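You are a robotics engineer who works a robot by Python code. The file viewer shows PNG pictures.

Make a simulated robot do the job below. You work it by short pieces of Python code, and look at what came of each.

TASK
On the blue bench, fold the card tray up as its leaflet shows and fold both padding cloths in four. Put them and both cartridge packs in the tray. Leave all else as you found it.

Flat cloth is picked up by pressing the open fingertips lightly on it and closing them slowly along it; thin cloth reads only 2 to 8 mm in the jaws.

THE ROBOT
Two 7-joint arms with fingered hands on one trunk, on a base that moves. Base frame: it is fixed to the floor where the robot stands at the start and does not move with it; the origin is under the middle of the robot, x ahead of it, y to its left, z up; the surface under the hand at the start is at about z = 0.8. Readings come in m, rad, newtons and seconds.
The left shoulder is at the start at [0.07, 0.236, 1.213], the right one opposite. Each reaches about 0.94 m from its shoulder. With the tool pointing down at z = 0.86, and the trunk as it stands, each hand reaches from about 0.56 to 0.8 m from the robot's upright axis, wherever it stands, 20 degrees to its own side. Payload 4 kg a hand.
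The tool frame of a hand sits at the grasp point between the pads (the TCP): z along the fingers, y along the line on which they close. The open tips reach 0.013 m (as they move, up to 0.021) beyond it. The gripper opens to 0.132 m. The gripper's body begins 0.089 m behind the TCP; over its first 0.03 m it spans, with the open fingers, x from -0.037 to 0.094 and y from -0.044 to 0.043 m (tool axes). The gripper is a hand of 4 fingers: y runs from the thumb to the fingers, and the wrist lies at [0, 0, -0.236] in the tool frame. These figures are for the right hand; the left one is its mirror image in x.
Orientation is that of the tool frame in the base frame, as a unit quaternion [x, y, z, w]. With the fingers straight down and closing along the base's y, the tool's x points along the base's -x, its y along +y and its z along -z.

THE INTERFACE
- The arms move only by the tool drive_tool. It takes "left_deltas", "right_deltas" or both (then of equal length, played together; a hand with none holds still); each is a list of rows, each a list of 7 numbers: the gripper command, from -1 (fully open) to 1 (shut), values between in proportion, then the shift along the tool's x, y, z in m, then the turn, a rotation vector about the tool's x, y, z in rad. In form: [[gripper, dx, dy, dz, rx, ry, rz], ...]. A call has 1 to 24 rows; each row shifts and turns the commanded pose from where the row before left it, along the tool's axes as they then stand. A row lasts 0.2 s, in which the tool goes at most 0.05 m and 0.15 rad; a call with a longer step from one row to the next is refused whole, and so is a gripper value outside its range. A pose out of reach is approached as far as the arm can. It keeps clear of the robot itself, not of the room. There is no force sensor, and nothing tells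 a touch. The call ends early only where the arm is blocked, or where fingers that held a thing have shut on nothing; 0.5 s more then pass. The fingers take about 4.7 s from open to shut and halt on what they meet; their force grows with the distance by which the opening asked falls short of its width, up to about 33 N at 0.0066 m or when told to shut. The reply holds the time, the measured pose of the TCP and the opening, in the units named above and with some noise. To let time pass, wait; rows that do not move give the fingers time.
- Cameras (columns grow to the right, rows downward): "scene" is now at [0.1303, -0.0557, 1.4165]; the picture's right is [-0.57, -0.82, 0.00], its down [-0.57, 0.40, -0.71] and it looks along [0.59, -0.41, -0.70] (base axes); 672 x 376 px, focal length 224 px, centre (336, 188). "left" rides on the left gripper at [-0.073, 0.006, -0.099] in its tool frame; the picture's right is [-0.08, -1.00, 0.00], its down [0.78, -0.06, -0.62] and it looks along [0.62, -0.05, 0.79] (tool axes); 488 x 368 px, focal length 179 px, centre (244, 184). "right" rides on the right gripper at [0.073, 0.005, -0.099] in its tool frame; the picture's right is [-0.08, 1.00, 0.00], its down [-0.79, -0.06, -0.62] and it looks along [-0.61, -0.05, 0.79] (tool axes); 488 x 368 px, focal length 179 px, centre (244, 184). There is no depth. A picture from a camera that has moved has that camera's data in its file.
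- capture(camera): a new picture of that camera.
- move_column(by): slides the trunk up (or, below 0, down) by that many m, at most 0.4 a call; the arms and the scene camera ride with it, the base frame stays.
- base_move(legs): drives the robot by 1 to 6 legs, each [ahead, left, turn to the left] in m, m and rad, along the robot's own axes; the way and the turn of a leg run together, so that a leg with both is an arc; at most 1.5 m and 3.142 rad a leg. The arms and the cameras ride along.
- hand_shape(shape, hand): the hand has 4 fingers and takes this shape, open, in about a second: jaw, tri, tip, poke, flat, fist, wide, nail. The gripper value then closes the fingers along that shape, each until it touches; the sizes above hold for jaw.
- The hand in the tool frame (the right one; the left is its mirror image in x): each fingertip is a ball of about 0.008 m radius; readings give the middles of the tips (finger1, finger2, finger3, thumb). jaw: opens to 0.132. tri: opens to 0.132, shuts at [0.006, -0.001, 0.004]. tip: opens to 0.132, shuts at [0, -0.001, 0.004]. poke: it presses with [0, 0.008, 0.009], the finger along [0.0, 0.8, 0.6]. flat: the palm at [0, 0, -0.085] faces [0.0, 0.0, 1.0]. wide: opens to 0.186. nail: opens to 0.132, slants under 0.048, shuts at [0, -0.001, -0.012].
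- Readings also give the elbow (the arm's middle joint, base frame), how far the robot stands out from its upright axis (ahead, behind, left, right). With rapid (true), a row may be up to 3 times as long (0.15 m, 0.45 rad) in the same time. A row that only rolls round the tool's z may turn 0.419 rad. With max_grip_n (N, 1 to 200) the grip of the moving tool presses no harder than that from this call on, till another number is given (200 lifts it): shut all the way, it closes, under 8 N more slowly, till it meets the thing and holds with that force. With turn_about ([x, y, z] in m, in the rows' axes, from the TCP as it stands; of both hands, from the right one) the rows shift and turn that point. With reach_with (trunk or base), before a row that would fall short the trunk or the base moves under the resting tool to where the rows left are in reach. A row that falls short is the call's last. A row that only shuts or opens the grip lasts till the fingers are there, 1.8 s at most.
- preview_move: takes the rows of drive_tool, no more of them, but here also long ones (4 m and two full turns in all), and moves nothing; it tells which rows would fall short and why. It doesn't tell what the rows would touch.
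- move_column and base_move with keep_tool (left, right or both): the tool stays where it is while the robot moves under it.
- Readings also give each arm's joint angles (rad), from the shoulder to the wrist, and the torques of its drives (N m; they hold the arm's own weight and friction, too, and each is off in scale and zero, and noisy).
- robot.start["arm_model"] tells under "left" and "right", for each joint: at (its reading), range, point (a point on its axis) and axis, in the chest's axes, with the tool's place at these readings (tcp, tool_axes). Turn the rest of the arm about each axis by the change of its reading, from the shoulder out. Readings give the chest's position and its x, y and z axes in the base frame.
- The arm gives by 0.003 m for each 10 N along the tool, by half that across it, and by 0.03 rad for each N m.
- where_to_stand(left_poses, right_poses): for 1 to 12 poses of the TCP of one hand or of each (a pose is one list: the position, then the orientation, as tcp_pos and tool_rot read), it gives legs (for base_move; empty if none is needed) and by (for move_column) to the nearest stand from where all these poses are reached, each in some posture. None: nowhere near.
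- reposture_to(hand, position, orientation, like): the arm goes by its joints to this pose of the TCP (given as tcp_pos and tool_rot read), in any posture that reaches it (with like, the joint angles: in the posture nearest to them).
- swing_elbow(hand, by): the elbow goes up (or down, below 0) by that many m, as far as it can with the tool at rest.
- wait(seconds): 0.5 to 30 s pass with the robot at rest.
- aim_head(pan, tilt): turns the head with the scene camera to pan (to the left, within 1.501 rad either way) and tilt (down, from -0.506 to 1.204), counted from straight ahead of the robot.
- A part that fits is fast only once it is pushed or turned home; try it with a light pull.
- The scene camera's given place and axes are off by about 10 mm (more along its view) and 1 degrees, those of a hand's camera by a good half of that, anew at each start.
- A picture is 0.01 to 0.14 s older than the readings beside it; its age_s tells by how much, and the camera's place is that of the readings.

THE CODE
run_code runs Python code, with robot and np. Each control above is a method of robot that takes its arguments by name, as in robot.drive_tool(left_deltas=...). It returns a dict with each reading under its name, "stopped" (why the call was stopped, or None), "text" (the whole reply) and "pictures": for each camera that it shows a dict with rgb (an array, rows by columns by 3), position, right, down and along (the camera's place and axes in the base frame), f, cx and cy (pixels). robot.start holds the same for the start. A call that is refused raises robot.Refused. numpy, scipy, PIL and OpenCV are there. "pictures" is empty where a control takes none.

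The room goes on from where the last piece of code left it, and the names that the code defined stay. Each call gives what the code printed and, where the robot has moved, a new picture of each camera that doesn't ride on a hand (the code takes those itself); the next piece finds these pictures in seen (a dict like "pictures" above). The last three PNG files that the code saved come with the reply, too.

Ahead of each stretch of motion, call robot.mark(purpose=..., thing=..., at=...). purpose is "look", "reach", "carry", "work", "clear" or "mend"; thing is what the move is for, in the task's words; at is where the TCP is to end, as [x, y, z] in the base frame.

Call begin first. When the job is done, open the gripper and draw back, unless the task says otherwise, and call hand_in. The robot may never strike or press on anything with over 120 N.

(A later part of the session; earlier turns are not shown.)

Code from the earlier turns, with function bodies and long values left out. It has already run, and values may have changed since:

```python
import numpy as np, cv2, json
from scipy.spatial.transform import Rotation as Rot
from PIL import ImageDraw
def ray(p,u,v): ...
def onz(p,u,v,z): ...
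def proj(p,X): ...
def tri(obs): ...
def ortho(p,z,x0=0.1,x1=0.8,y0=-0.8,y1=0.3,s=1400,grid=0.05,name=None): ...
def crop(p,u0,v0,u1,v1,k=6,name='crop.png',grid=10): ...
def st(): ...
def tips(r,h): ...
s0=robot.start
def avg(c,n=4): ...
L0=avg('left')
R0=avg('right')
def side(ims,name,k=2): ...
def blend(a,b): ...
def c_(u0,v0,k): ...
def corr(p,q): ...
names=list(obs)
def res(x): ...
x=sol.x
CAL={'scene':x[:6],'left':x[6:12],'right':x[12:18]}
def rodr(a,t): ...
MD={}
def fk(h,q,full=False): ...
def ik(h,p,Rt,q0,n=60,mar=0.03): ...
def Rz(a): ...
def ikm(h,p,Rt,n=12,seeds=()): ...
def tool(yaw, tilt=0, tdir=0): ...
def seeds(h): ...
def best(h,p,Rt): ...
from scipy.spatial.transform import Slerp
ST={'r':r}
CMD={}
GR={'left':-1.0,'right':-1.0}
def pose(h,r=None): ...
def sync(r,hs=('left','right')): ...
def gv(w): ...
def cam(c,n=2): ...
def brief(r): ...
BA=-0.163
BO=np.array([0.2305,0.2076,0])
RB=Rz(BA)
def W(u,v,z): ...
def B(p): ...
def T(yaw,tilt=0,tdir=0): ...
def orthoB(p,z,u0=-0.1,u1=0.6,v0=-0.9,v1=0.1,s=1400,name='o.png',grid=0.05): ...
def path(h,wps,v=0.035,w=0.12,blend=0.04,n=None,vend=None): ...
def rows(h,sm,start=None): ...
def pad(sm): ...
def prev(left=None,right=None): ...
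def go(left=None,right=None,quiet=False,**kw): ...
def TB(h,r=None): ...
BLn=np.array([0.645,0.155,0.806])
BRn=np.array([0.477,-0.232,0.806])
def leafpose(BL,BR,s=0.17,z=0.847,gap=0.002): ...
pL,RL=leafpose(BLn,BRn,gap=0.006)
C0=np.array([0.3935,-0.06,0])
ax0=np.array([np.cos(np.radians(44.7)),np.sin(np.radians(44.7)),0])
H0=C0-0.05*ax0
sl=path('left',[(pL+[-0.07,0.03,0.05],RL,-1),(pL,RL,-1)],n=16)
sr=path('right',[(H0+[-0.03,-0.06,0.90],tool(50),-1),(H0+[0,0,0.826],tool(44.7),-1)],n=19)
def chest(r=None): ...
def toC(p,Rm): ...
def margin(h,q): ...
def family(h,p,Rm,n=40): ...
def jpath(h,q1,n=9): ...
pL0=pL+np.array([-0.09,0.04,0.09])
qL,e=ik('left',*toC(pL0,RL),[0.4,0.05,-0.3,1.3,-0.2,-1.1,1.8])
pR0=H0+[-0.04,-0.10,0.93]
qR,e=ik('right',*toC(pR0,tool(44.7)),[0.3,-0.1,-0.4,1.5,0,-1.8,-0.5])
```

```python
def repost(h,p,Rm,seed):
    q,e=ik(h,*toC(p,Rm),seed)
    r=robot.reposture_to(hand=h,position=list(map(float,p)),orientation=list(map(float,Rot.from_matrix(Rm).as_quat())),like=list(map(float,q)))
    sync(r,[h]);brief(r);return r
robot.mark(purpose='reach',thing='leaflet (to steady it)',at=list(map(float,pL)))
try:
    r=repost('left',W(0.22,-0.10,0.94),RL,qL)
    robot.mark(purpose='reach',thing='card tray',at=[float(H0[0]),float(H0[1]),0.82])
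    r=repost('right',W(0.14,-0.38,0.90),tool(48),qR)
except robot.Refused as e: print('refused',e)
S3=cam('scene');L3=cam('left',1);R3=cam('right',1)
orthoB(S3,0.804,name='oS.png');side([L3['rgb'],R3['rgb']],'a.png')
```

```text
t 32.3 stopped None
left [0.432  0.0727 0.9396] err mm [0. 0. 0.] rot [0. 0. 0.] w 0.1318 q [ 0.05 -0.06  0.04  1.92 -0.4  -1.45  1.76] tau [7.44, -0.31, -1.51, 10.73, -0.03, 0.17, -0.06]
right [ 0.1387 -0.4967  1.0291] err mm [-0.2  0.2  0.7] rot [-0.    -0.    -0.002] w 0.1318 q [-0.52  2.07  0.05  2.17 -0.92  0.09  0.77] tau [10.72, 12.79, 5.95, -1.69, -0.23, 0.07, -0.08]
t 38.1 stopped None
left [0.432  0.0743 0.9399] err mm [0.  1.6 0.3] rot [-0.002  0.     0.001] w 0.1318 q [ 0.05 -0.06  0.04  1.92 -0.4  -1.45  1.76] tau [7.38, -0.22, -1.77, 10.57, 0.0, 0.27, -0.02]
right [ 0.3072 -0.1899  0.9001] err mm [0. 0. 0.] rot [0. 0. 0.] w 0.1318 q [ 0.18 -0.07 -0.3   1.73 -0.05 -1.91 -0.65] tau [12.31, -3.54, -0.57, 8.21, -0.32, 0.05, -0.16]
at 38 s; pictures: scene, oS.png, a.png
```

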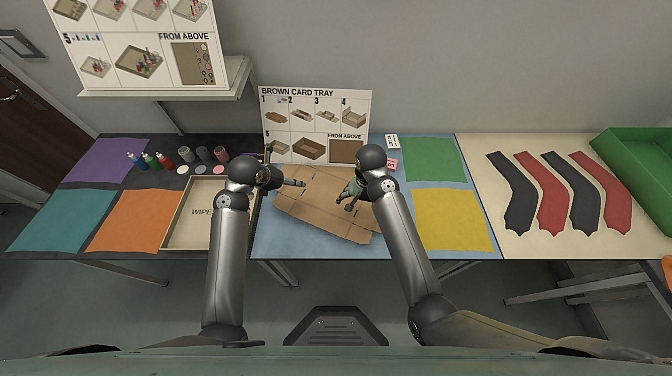

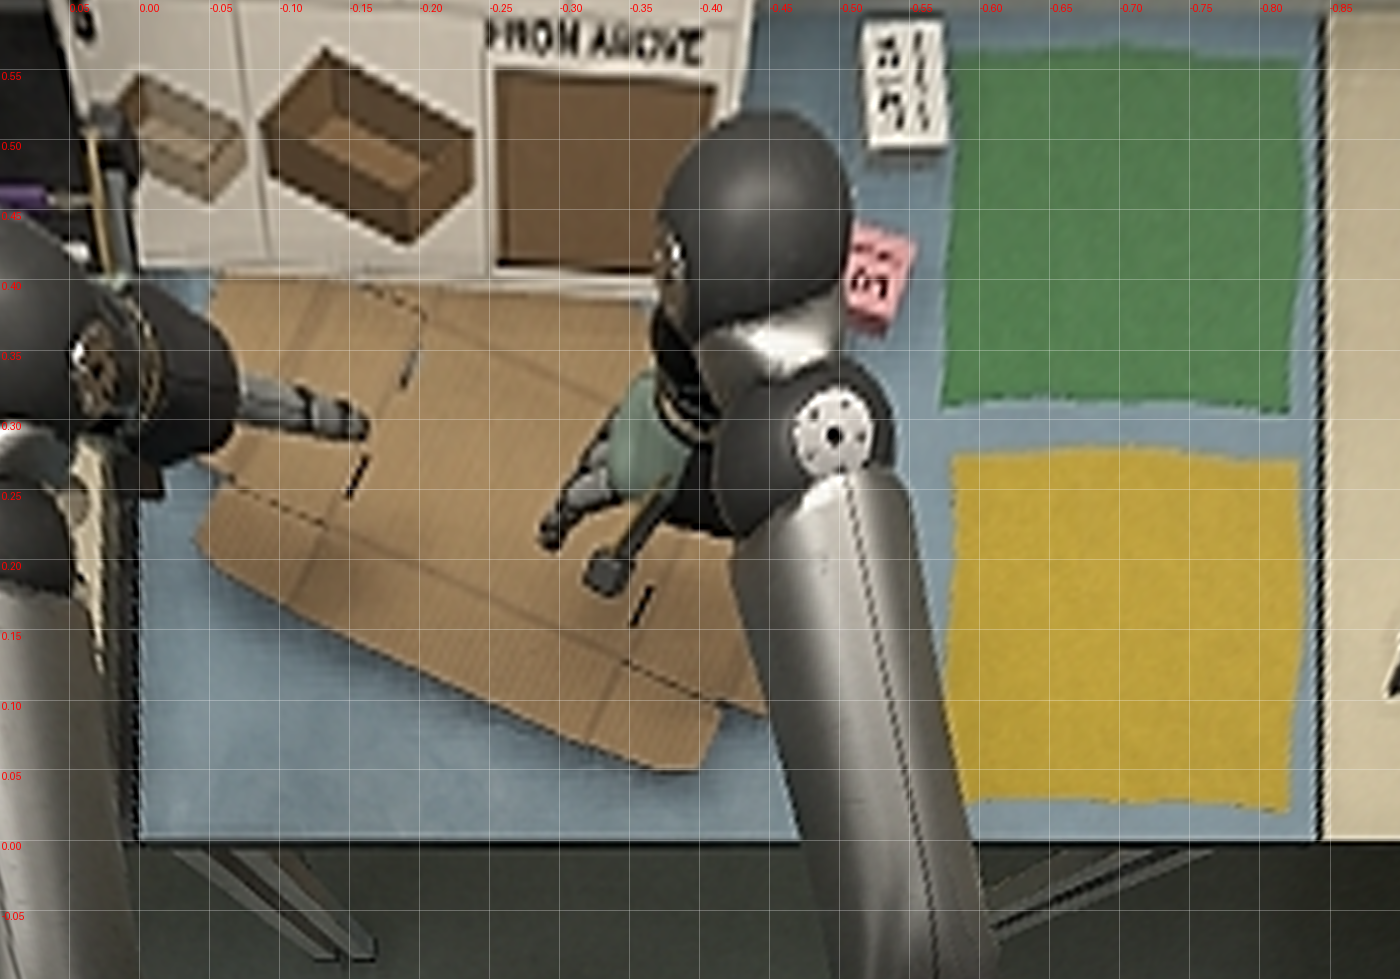

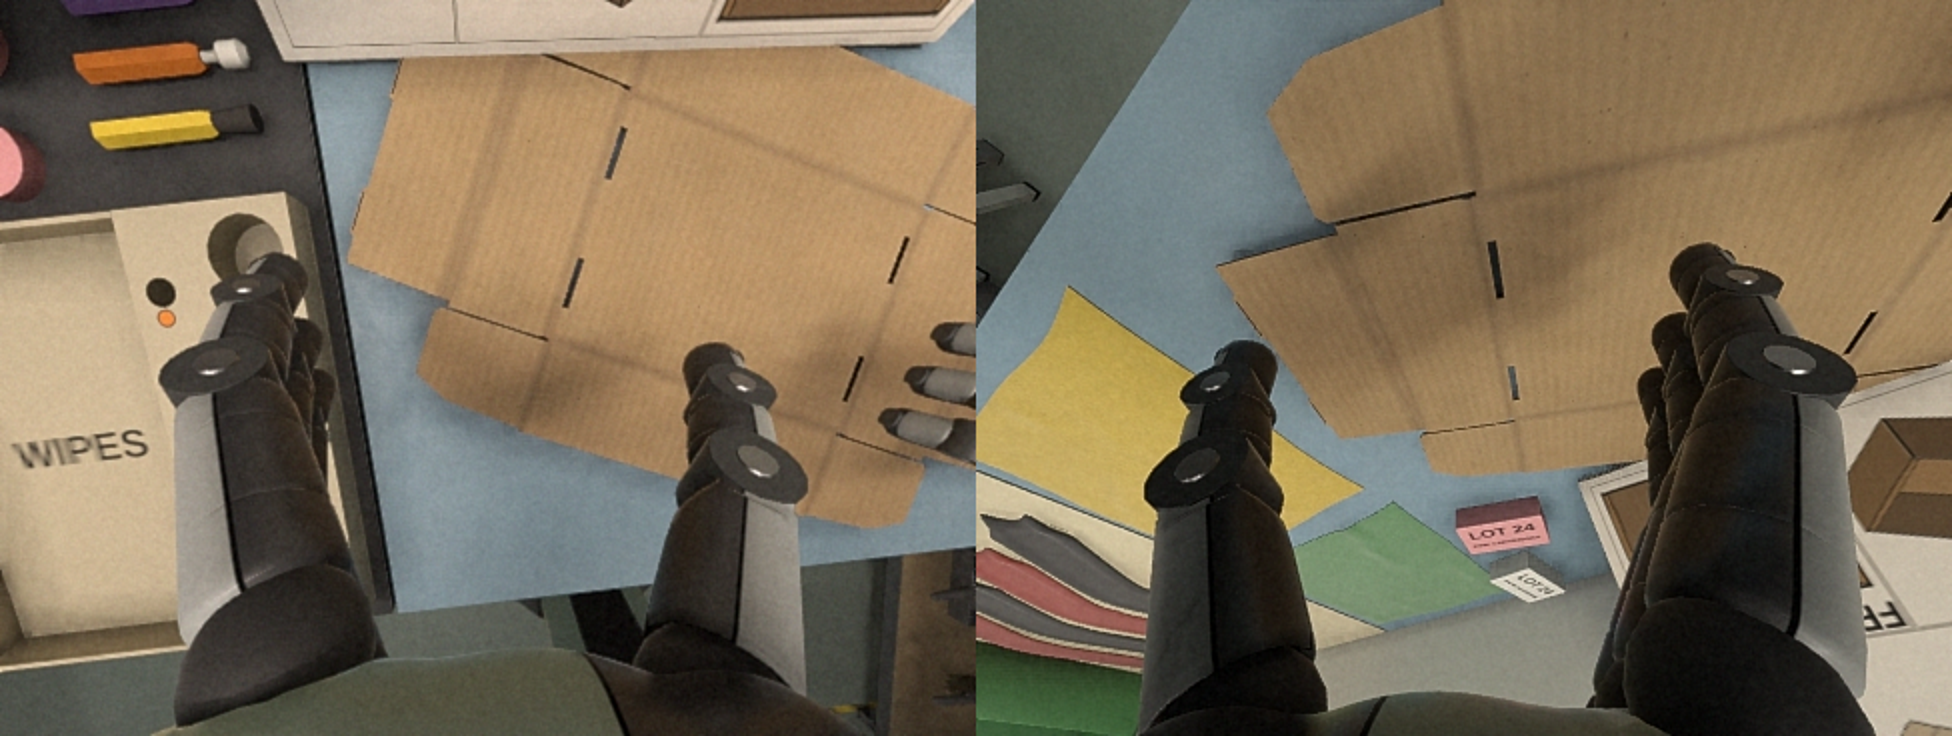

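```python
def leafline(p,vs=np.arange(-0.08,-0.33,-0.01)):
    us=np.arange(0.25,0.5,0.0005);out=[]
    for v in vs:
        uv=proj(p,np.array([W(u,v,0.806) for u in us])).astype(np.float32)
        col=cv2.remap(p['rgb'],uv[None,:,0]-.5,uv[None,:,1]-.5,cv2.INTER_LINEAR)[0].astype(float)
        wh=(col[:,2]/(col[:,0]+1)>0.78)&(col[:,2]/(col[:,0]+1)<1.02)&(col[:,0]>135)
        k=np.where(np.convolve(wh,np.ones(5),'valid')==5)[0]
        if len(k):out.append((v,us[k[0]]))
    out=np.array(out);f=np.polyfit(out[:,0],out[:,1],1)
    ok=np.abs(np.polyval(f,out[:,0])-out[:,1])<0.004
    f=np.polyfit(out[ok,0],out[ok,1],1);return f,ok.sum(),len(out)
print(leafline(L3),leafline(S3))
orthoB(L3,0.805,0.0,0.5,-0.6,0.05,s=2000,name='oL.png');orthoB(R3,0.805,0.0,0.5,-0.6,0.05,s=2000,name='oR.png')
crop(S3,250,80,380,170,k=10,name='c1.png');
```

```text
Traceback (most recent call last):
  File "code19", line 13, in <module>
    print(leafline(L3),leafline(S3))
                       ~~~~~~~~^^^^
  File "code19", line 12, in leafline
    f=np.polyfit(out[ok,0],out[ok,1],1);return f,ok.sum(),len(out)
TypeError: expected non-empty vector for x
at 38 s; pictures: none, as the robot has not moved
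```

```python
print(leafline(L3))
orthoB(L3,0.805,0.0,0.5,-0.6,0.05,s=2000,name='oL.png');orthoB(R3,0.805,0.0,0.5,-0.6,0.05,s=2000,name='oR.png')
crop(S3,250,80,380,170,k=10,name='c1.png');
```

```text
(array([0.0708, 0.4118]), np.int64(25), 25)
at 38 s; pictures: oL.png, oR.png, c1.png
```

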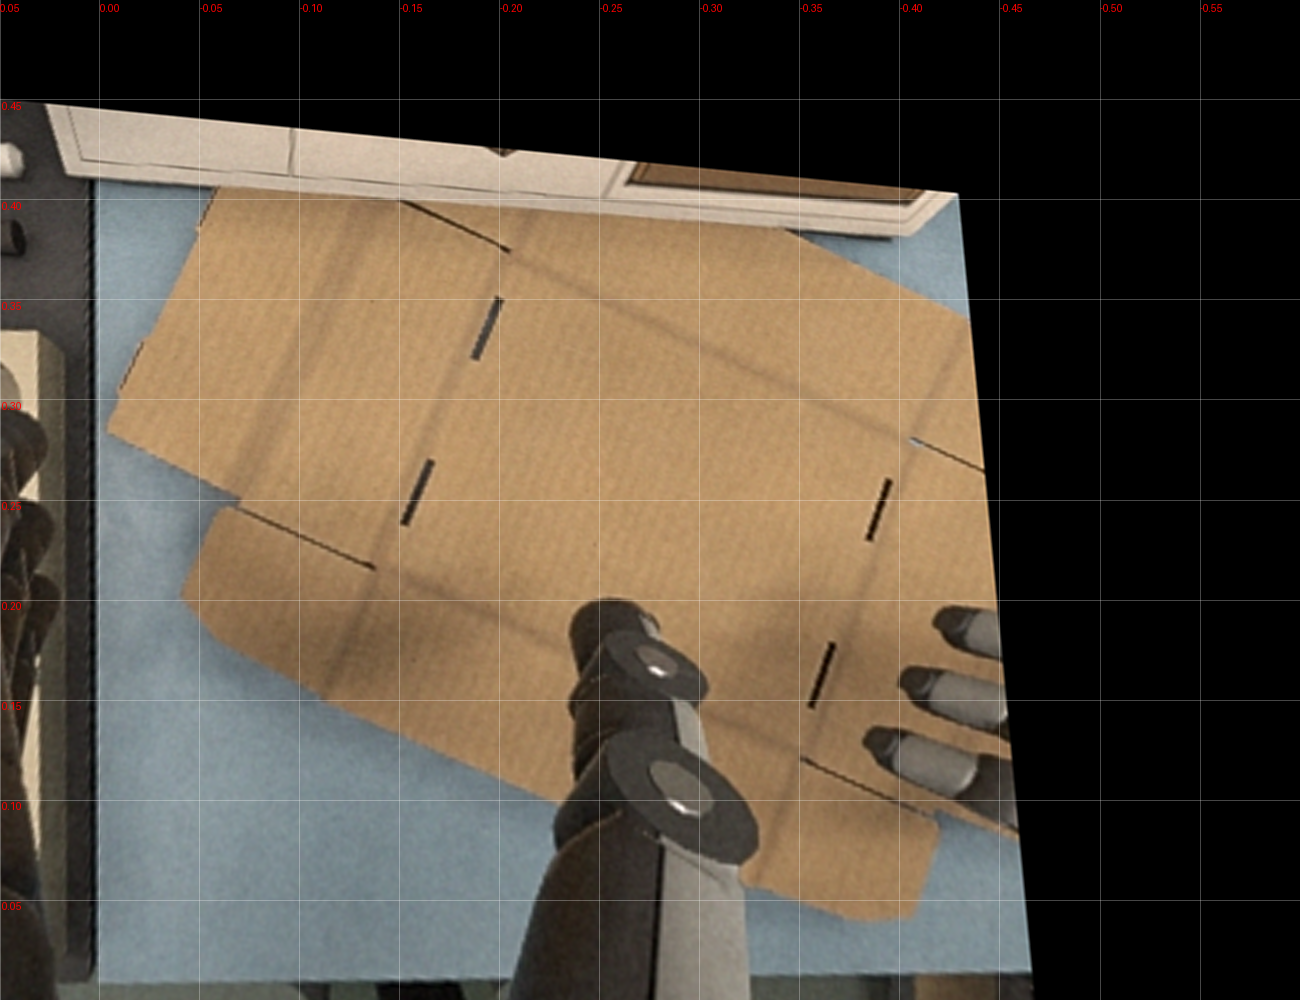

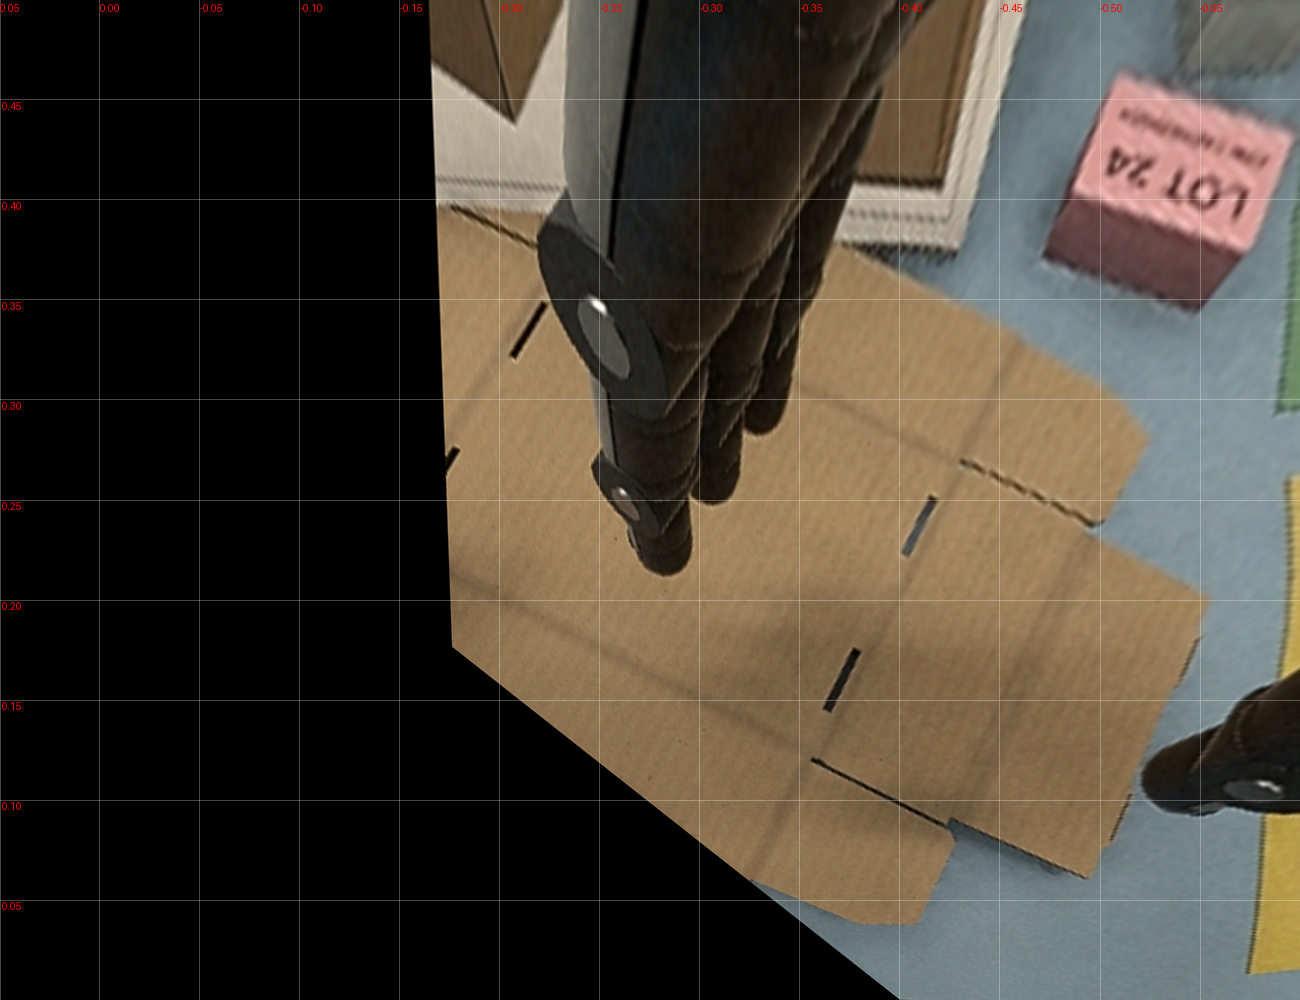

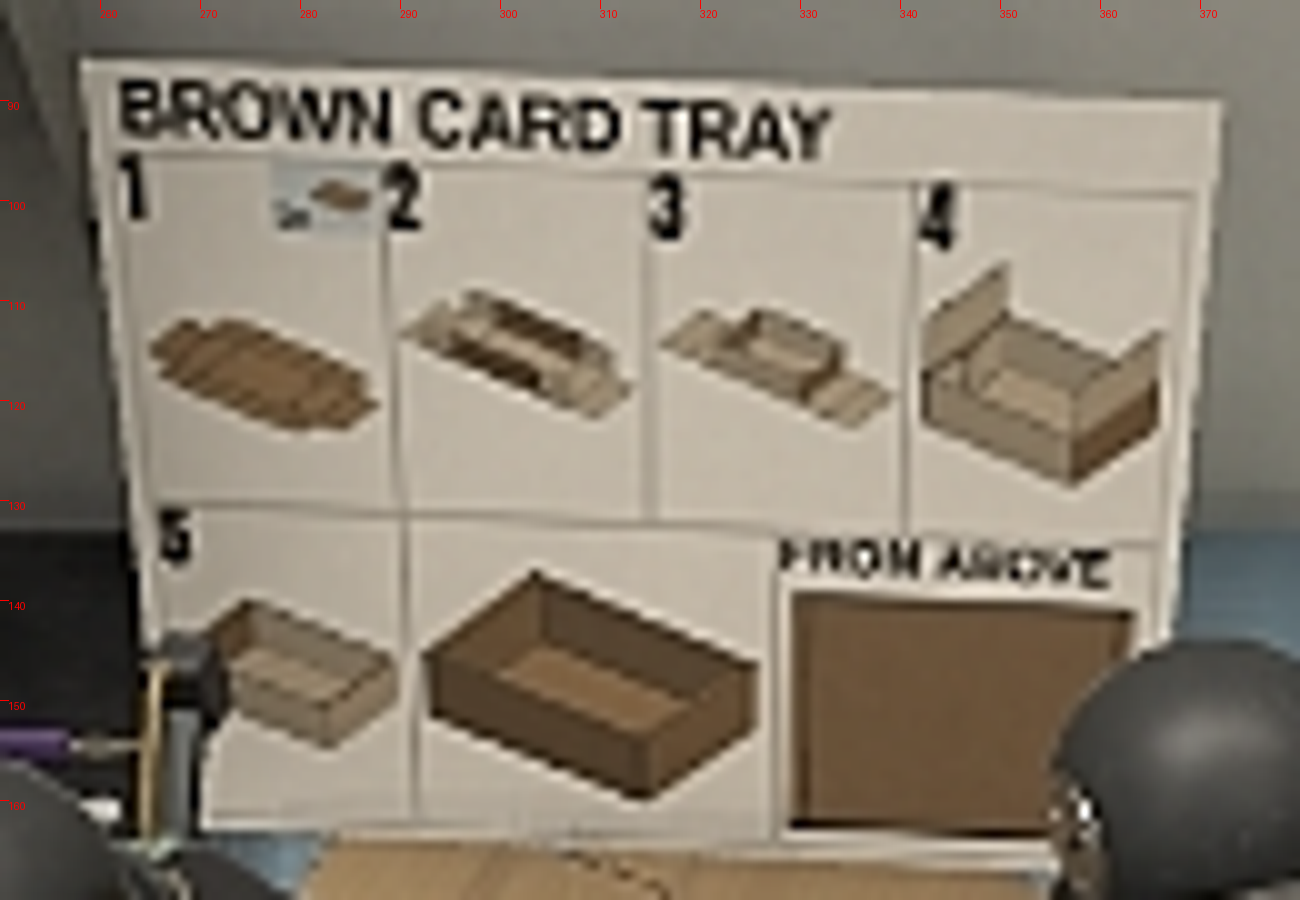

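```python
def uncorr(p,q):
    M2=np.stack([p['right'],p['down'],p['along']],1);M=M2@Rot.from_rotvec(q[3:]).as_matrix().T
    o=dict(p);o['position']=p['position']-M@q[:3];o['right'],o['down'],o['along']=M.T;return o
rR3=uncorr(R3,CAL['right']);rL3=uncorr(L3,CAL['left']);rS3=uncorr(S3,CAL['scene'])
p_,Rm_=pose('right');print('cam in tool',Rm_.T@(rR3['position']-p_),Rm_.T@rR3['right'],Rm_.T@rR3['along'],rR3['age_s'])
p_,Rm_=pose('right',s0);print('cam in tool',Rm_.T@(R0['position']-p_),Rm_.T@R0['right'],Rm_.T@R0['along'])
XW=dict(zip(names,x[19:].reshape(-1,3)))
for nm,p in (('raw',rR3),('cal',R3)):
    for k,uv in dict(yNL=(93,286),yFL=(388,490),gNL=(417,502),p3=(479,527),p4=(565,511),p1=(575,543),p2=(491,555),w3=(513,579),w1=(590,592)).items():
        print(nm,k,np.round(proj(p,XW[k])-np.array(uv)/2,1),end=';')
    print()
side([blend(R0['rgb'],R3['rgb']),blend(L0['rgb'],L3['rgb'])],'a.png')
```

```text
cam in tool [ 0.0729  0.0066 -0.0978] [-0.0775  0.997   0.0004] [-0.6135 -0.048   0.7882] 0.038
cam in tool [ 0.0731  0.0055 -0.098 ] [-0.0752  0.9972 -0.0011] [-0.614  -0.0455  0.788 ]
raw yNL [8.  3.8];raw yFL [8.7 1.9];raw gNL [8.7 2.4];raw p3 [9.7 1.8];raw p4 [10.8  1.5];raw p1 [10.3  0.9];raw p2 [11.2  1.1];raw w3 [9.8 3. ];raw w1 [11.   2.3];
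cal yNL [11.6  4.2];cal yFL [11.3 -0.5];cal gNL [11.2 -0.2];cal p3 [12. -1.];cal p4 [12.9 -1. ];cal p1 [12.6 -1.9];cal p2 [13.6 -2. ];cal w3 [12.4 -0.3];cal w1 [13.7 -1. ];
at 38 s; pictures: a.png
```

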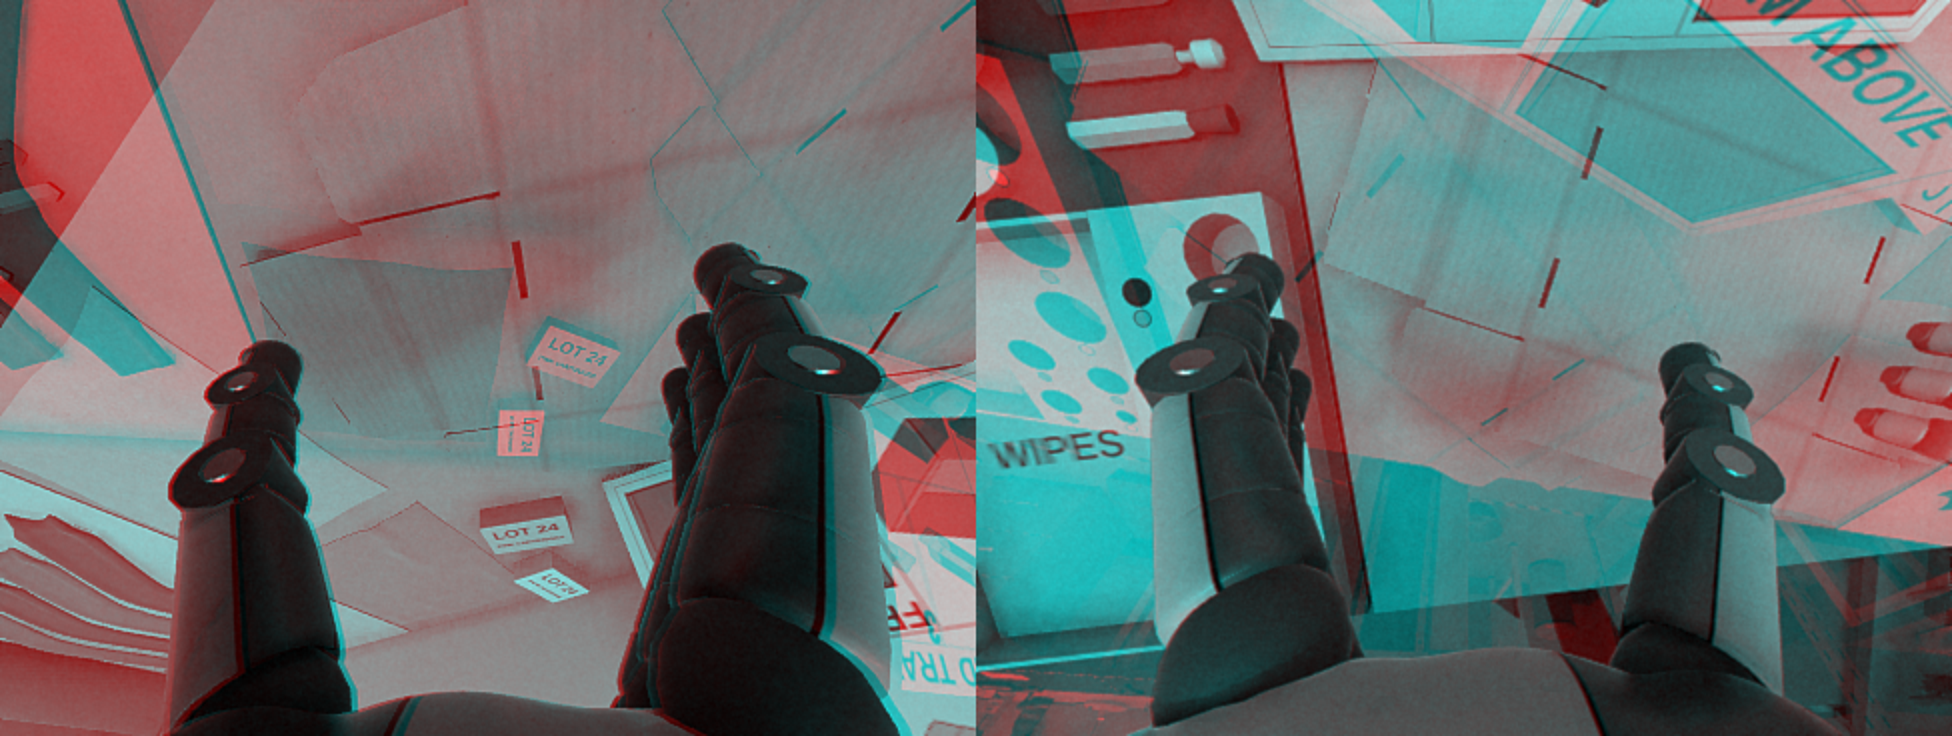

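```python
def over(p,pts,name,box=None,k=3,rad=0.009):
    u0,v0,u1,v1=box or (0,0,p['rgb'].shape[1],p['rgb'].shape[0])
    im=crop(p,u0,v0,u1,v1,k=k,name=name,grid=20 if k<5 else 10);d=ImageDraw.Draw(im)
    for t in pts:
        u,v=(proj(p,t)-[u0,v0])*k;rr=k*rad*p['f']/abs((t-p['position'])@p['along'])
        d.ellipse([u-rr,v-rr,u+rr,v+rr],outline=(255,0,0))
    im.save(name)
r=ST['r'];print(r['text'])
al=list(tips(r,'left'))+list(tips(r,'right'))
over(L3,al,'a.png');over(S3,al,'b.png',(230,130,430,270),7);over(R3,al[4:],'c.png')
```

```text
time: 38.1
left_tcp_pos: [0.432, 0.0743, 0.9399]
left_tool_rot: [0.158, 0.954, -0.042, 0.253]
left_gripper_width: 0.1318
left_shape: jaw
left_fingertips: [[-0.0237, 0.0743, 0.0057], [-0.0004, 0.0735, 0.005], [0.0225, 0.0739, 0.0048], [-0.0003, -0.0757, 0.004]]
left_joint angles: [0.047, -0.061, 0.044, 1.923, -0.401, -1.449, 1.758]
left_joint torques: [7.38, -0.22, -1.77, 10.57, 0.0, 0.27, -0.02]
left_elbow: [-0.0141, 0.177, 1.038]
right_tcp_pos: [0.3072, -0.1899, 0.9001]
right_tool_rot: [0.359, 0.933, 0.001, 0.0]
right_gripper_width: 0.1318
right_shape: jaw
right_fingertips: [[0.0236, 0.0745, 0.005], [-0.0007, 0.0735, 0.0045], [-0.0239, 0.0747, 0.0049], [0.0002, -0.0751, 0.0044]]
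right_joint angles: [0.175, -0.073, -0.297, 1.726, -0.047, -1.911, -0.649]
right_joint torques: [12.31, -3.54, -0.57, 8.21, -0.32, 0.05, -0.16]
right_elbow: [-0.0401, -0.2423, 1.0471]
trunk travel left (down, up): [-0.862, 0.078]
robot x, y, heading: [-0.1649, -0.0192, -0.163]
stands out: [0.62, 0.29, 0.3, 0.3]
chest position: [-0.1615, -0.0176, 1.3823]
chest axes: [[0.9868, -0.1618, -0.0026], [0.1618, 0.9868, -0.0003], [0.0026, -0.0001, 1.0]]
head pan, tilt: [-0.002, 0.998]
at 38 s; pictures: a.png, b.png, c.png
```

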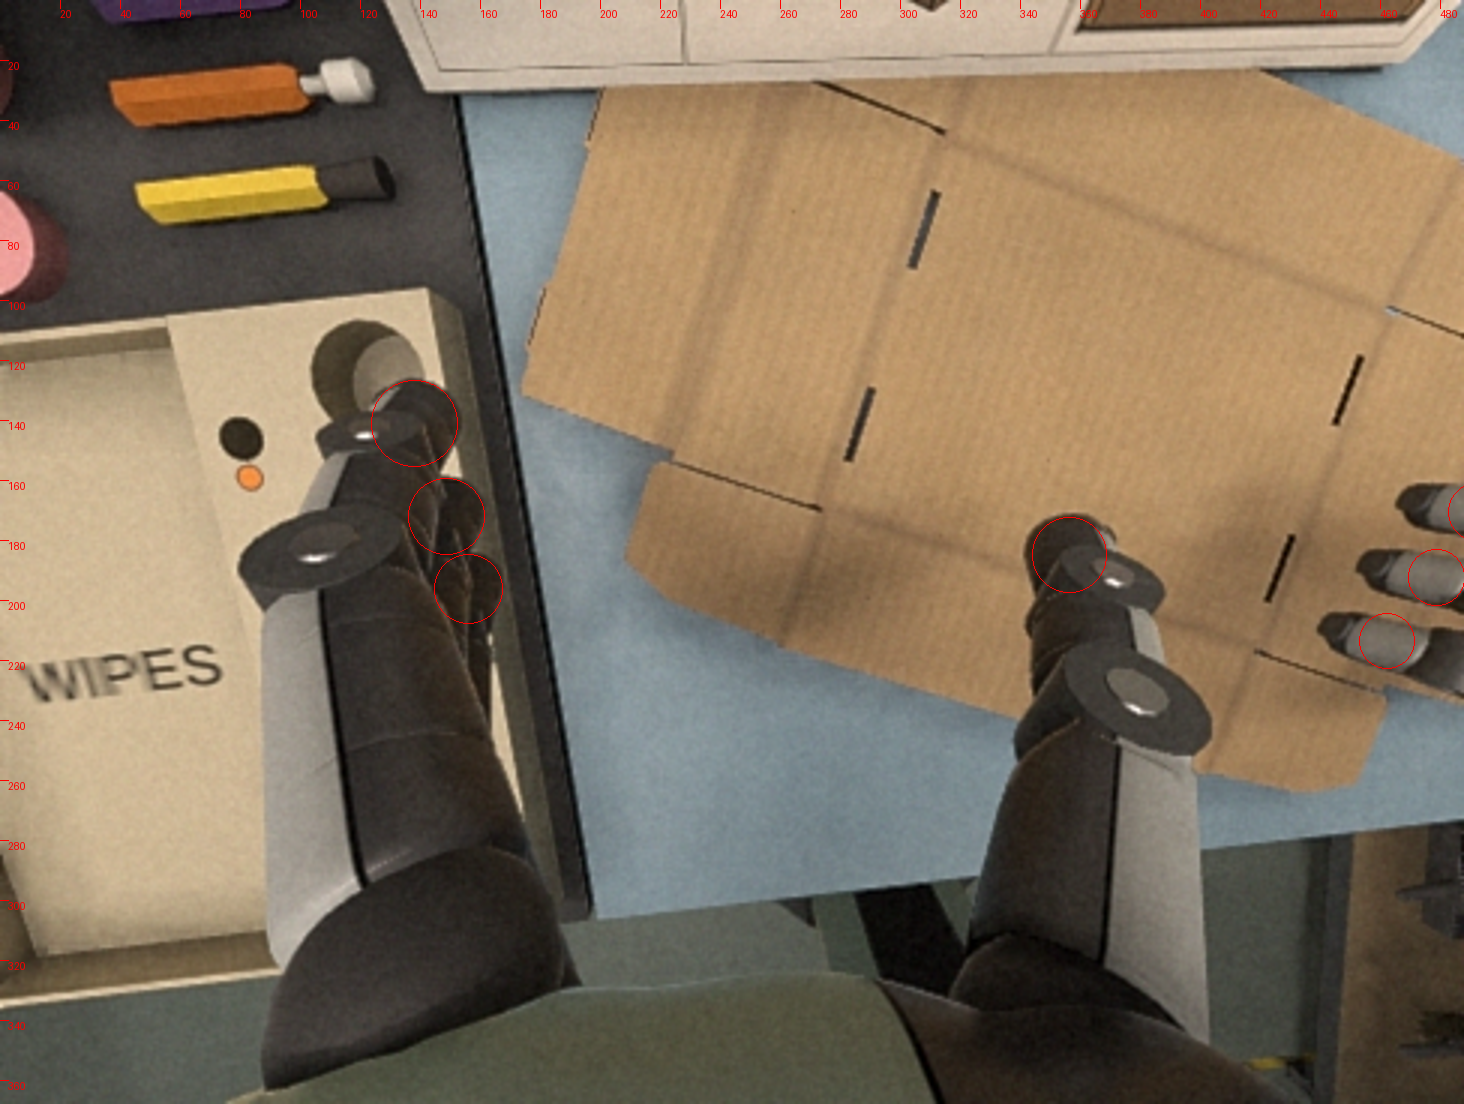

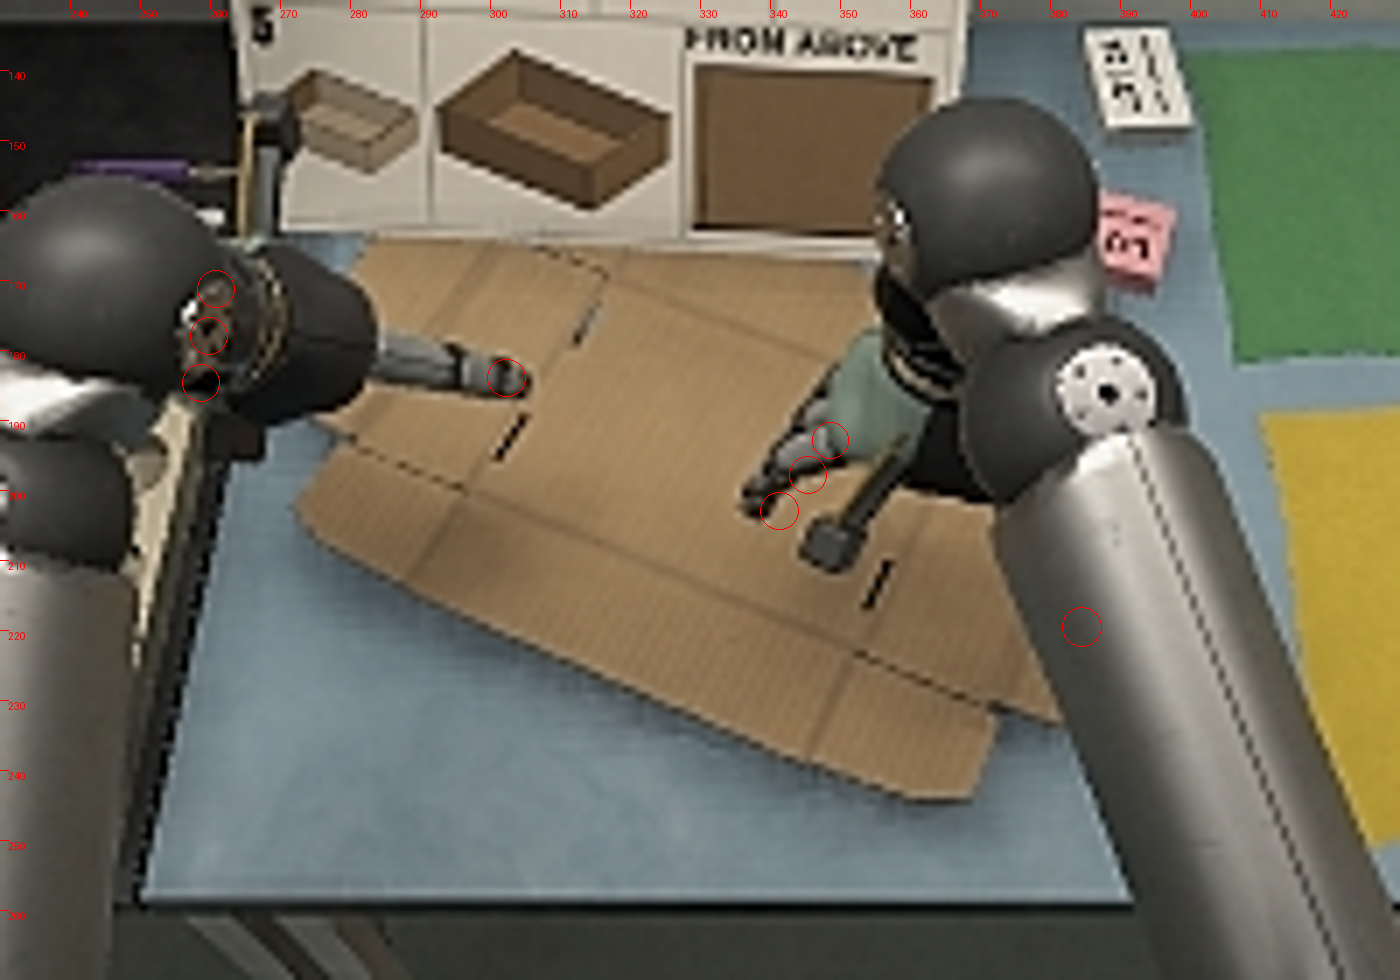

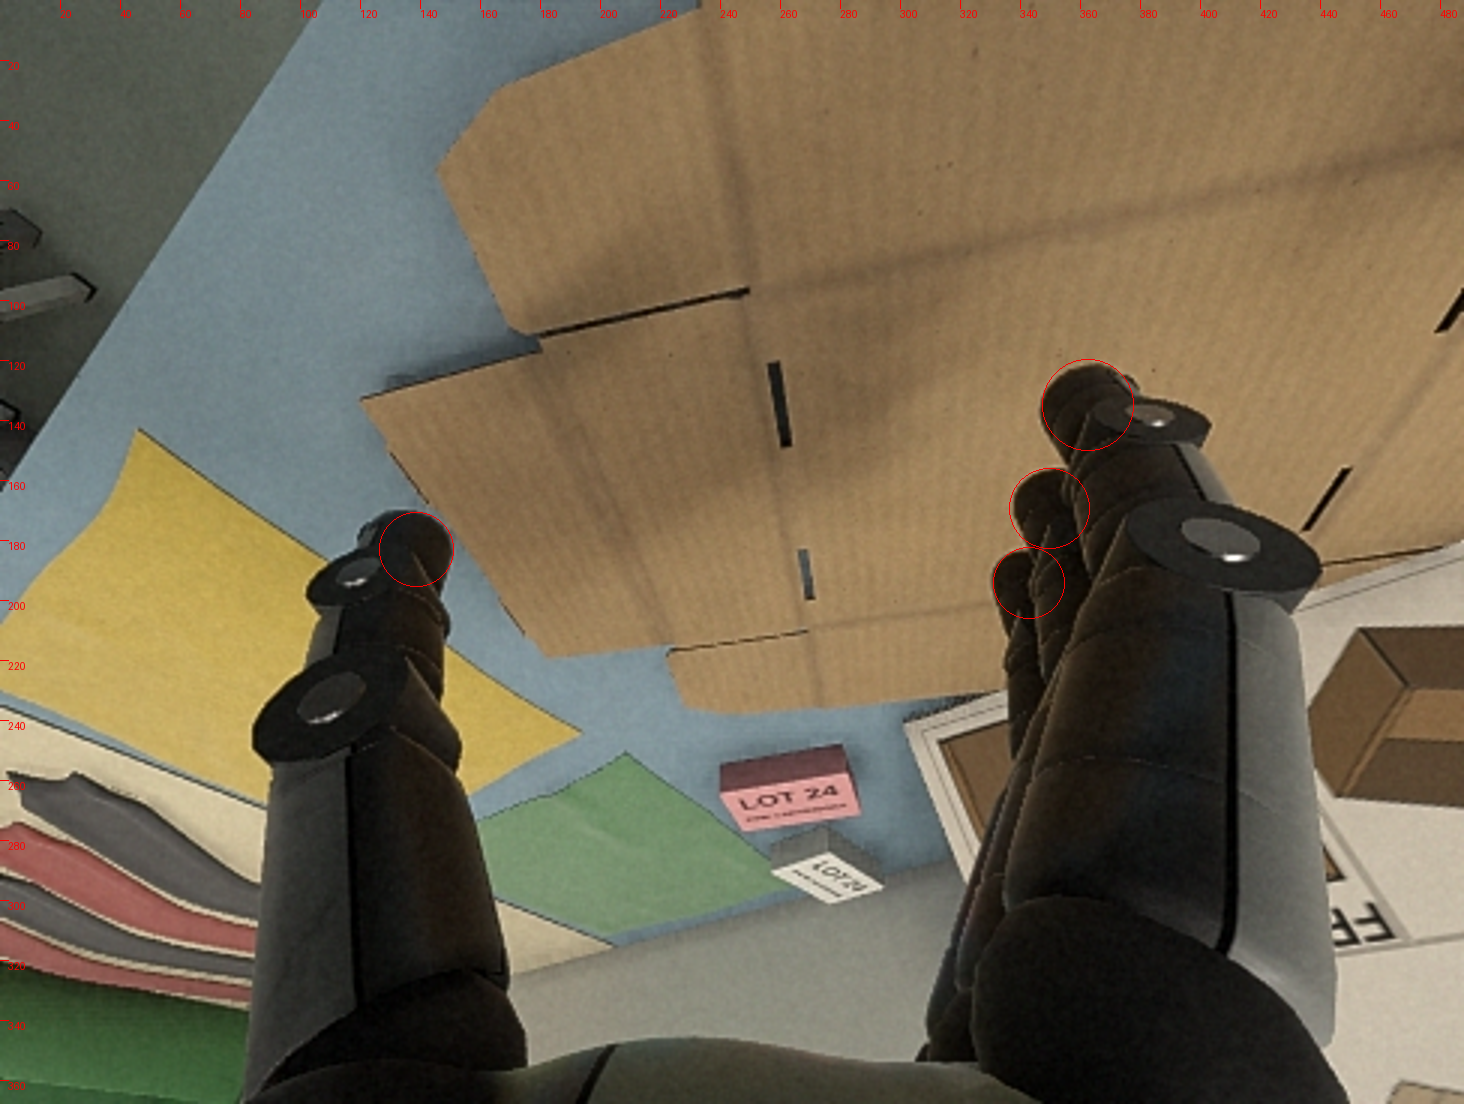

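```python
L4=cam('left',1);R4=cam('right',1)
f,n1,n2=leafline(L4);print(f,n1,n2)
assert n1>18 and abs(f[0]-0.07)<0.15
BLn=W(np.polyval(f,0.018),0.018,0.806);BRn=W(np.polyval(f,-0.4),-0.4,0.806)
pL,RL=leafpose(BLn,BRn,gap=0.004)
dth=np.degrees(0.0708-f[0])
Hb=np.array([0.232+0.33*(0.0708-f[0]),-0.312])
robot.mark(purpose='reach',thing='card tray and leaflet (to steady it)',at=list(map(float,W(*Hb,0.82))))
r=go(path('left',[(pL+RB@[-0.03,0,0.015],RL,-1),(pL,RL,-1)],n=11),path('right',[(W(*Hb,0.86),T(66+dth),-1),(W(*Hb,0.835),T(66+dth),-1)],n=11))
S5=cam('scene');L5=cam('left',1);R5=cam('right',1)
al=list(tips(r,'left'))+list(tips(r,'right'))
over(L4,list(tips(s0,'left')),'x.png')
side([blend(R3['rgb'],R4['rgb']),blend(L3['rgb'],L4['rgb'])],'a.png');over(L5,al,'b.png');over(R5,al,'c.png')
```

```text
[0.0237 0.4125] 25 25
tip gaps [0.004  0.0161 0.0277 0.0069]
t 45.3 stopped None
left [ 0.604  -0.0068  0.8482] err mm [-0.6  1.   1.2] rot [-0.006 -0.005 -0.003] w 0.1318 q [ 0.61  0.   -0.36  0.92 -0.01 -1.    1.99] tau [15.31, -1.44, -0.36, 10.93, 0.31, 0.22, -0.02]
right [ 0.4244 -0.1406  0.8344] err mm [ 0.3 -0.2 -0.6] rot [-0.003  0.005  0.005] w 0.1318 q [ 0.53 -0.19 -0.32  1.02 -0.1  -1.57 -0.74] tau [17.72, -5.99, -0.46, 8.78, -0.27, 0.02, -0.09]
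at 45 s; pictures: scene, a.png, b.png, c.png
```

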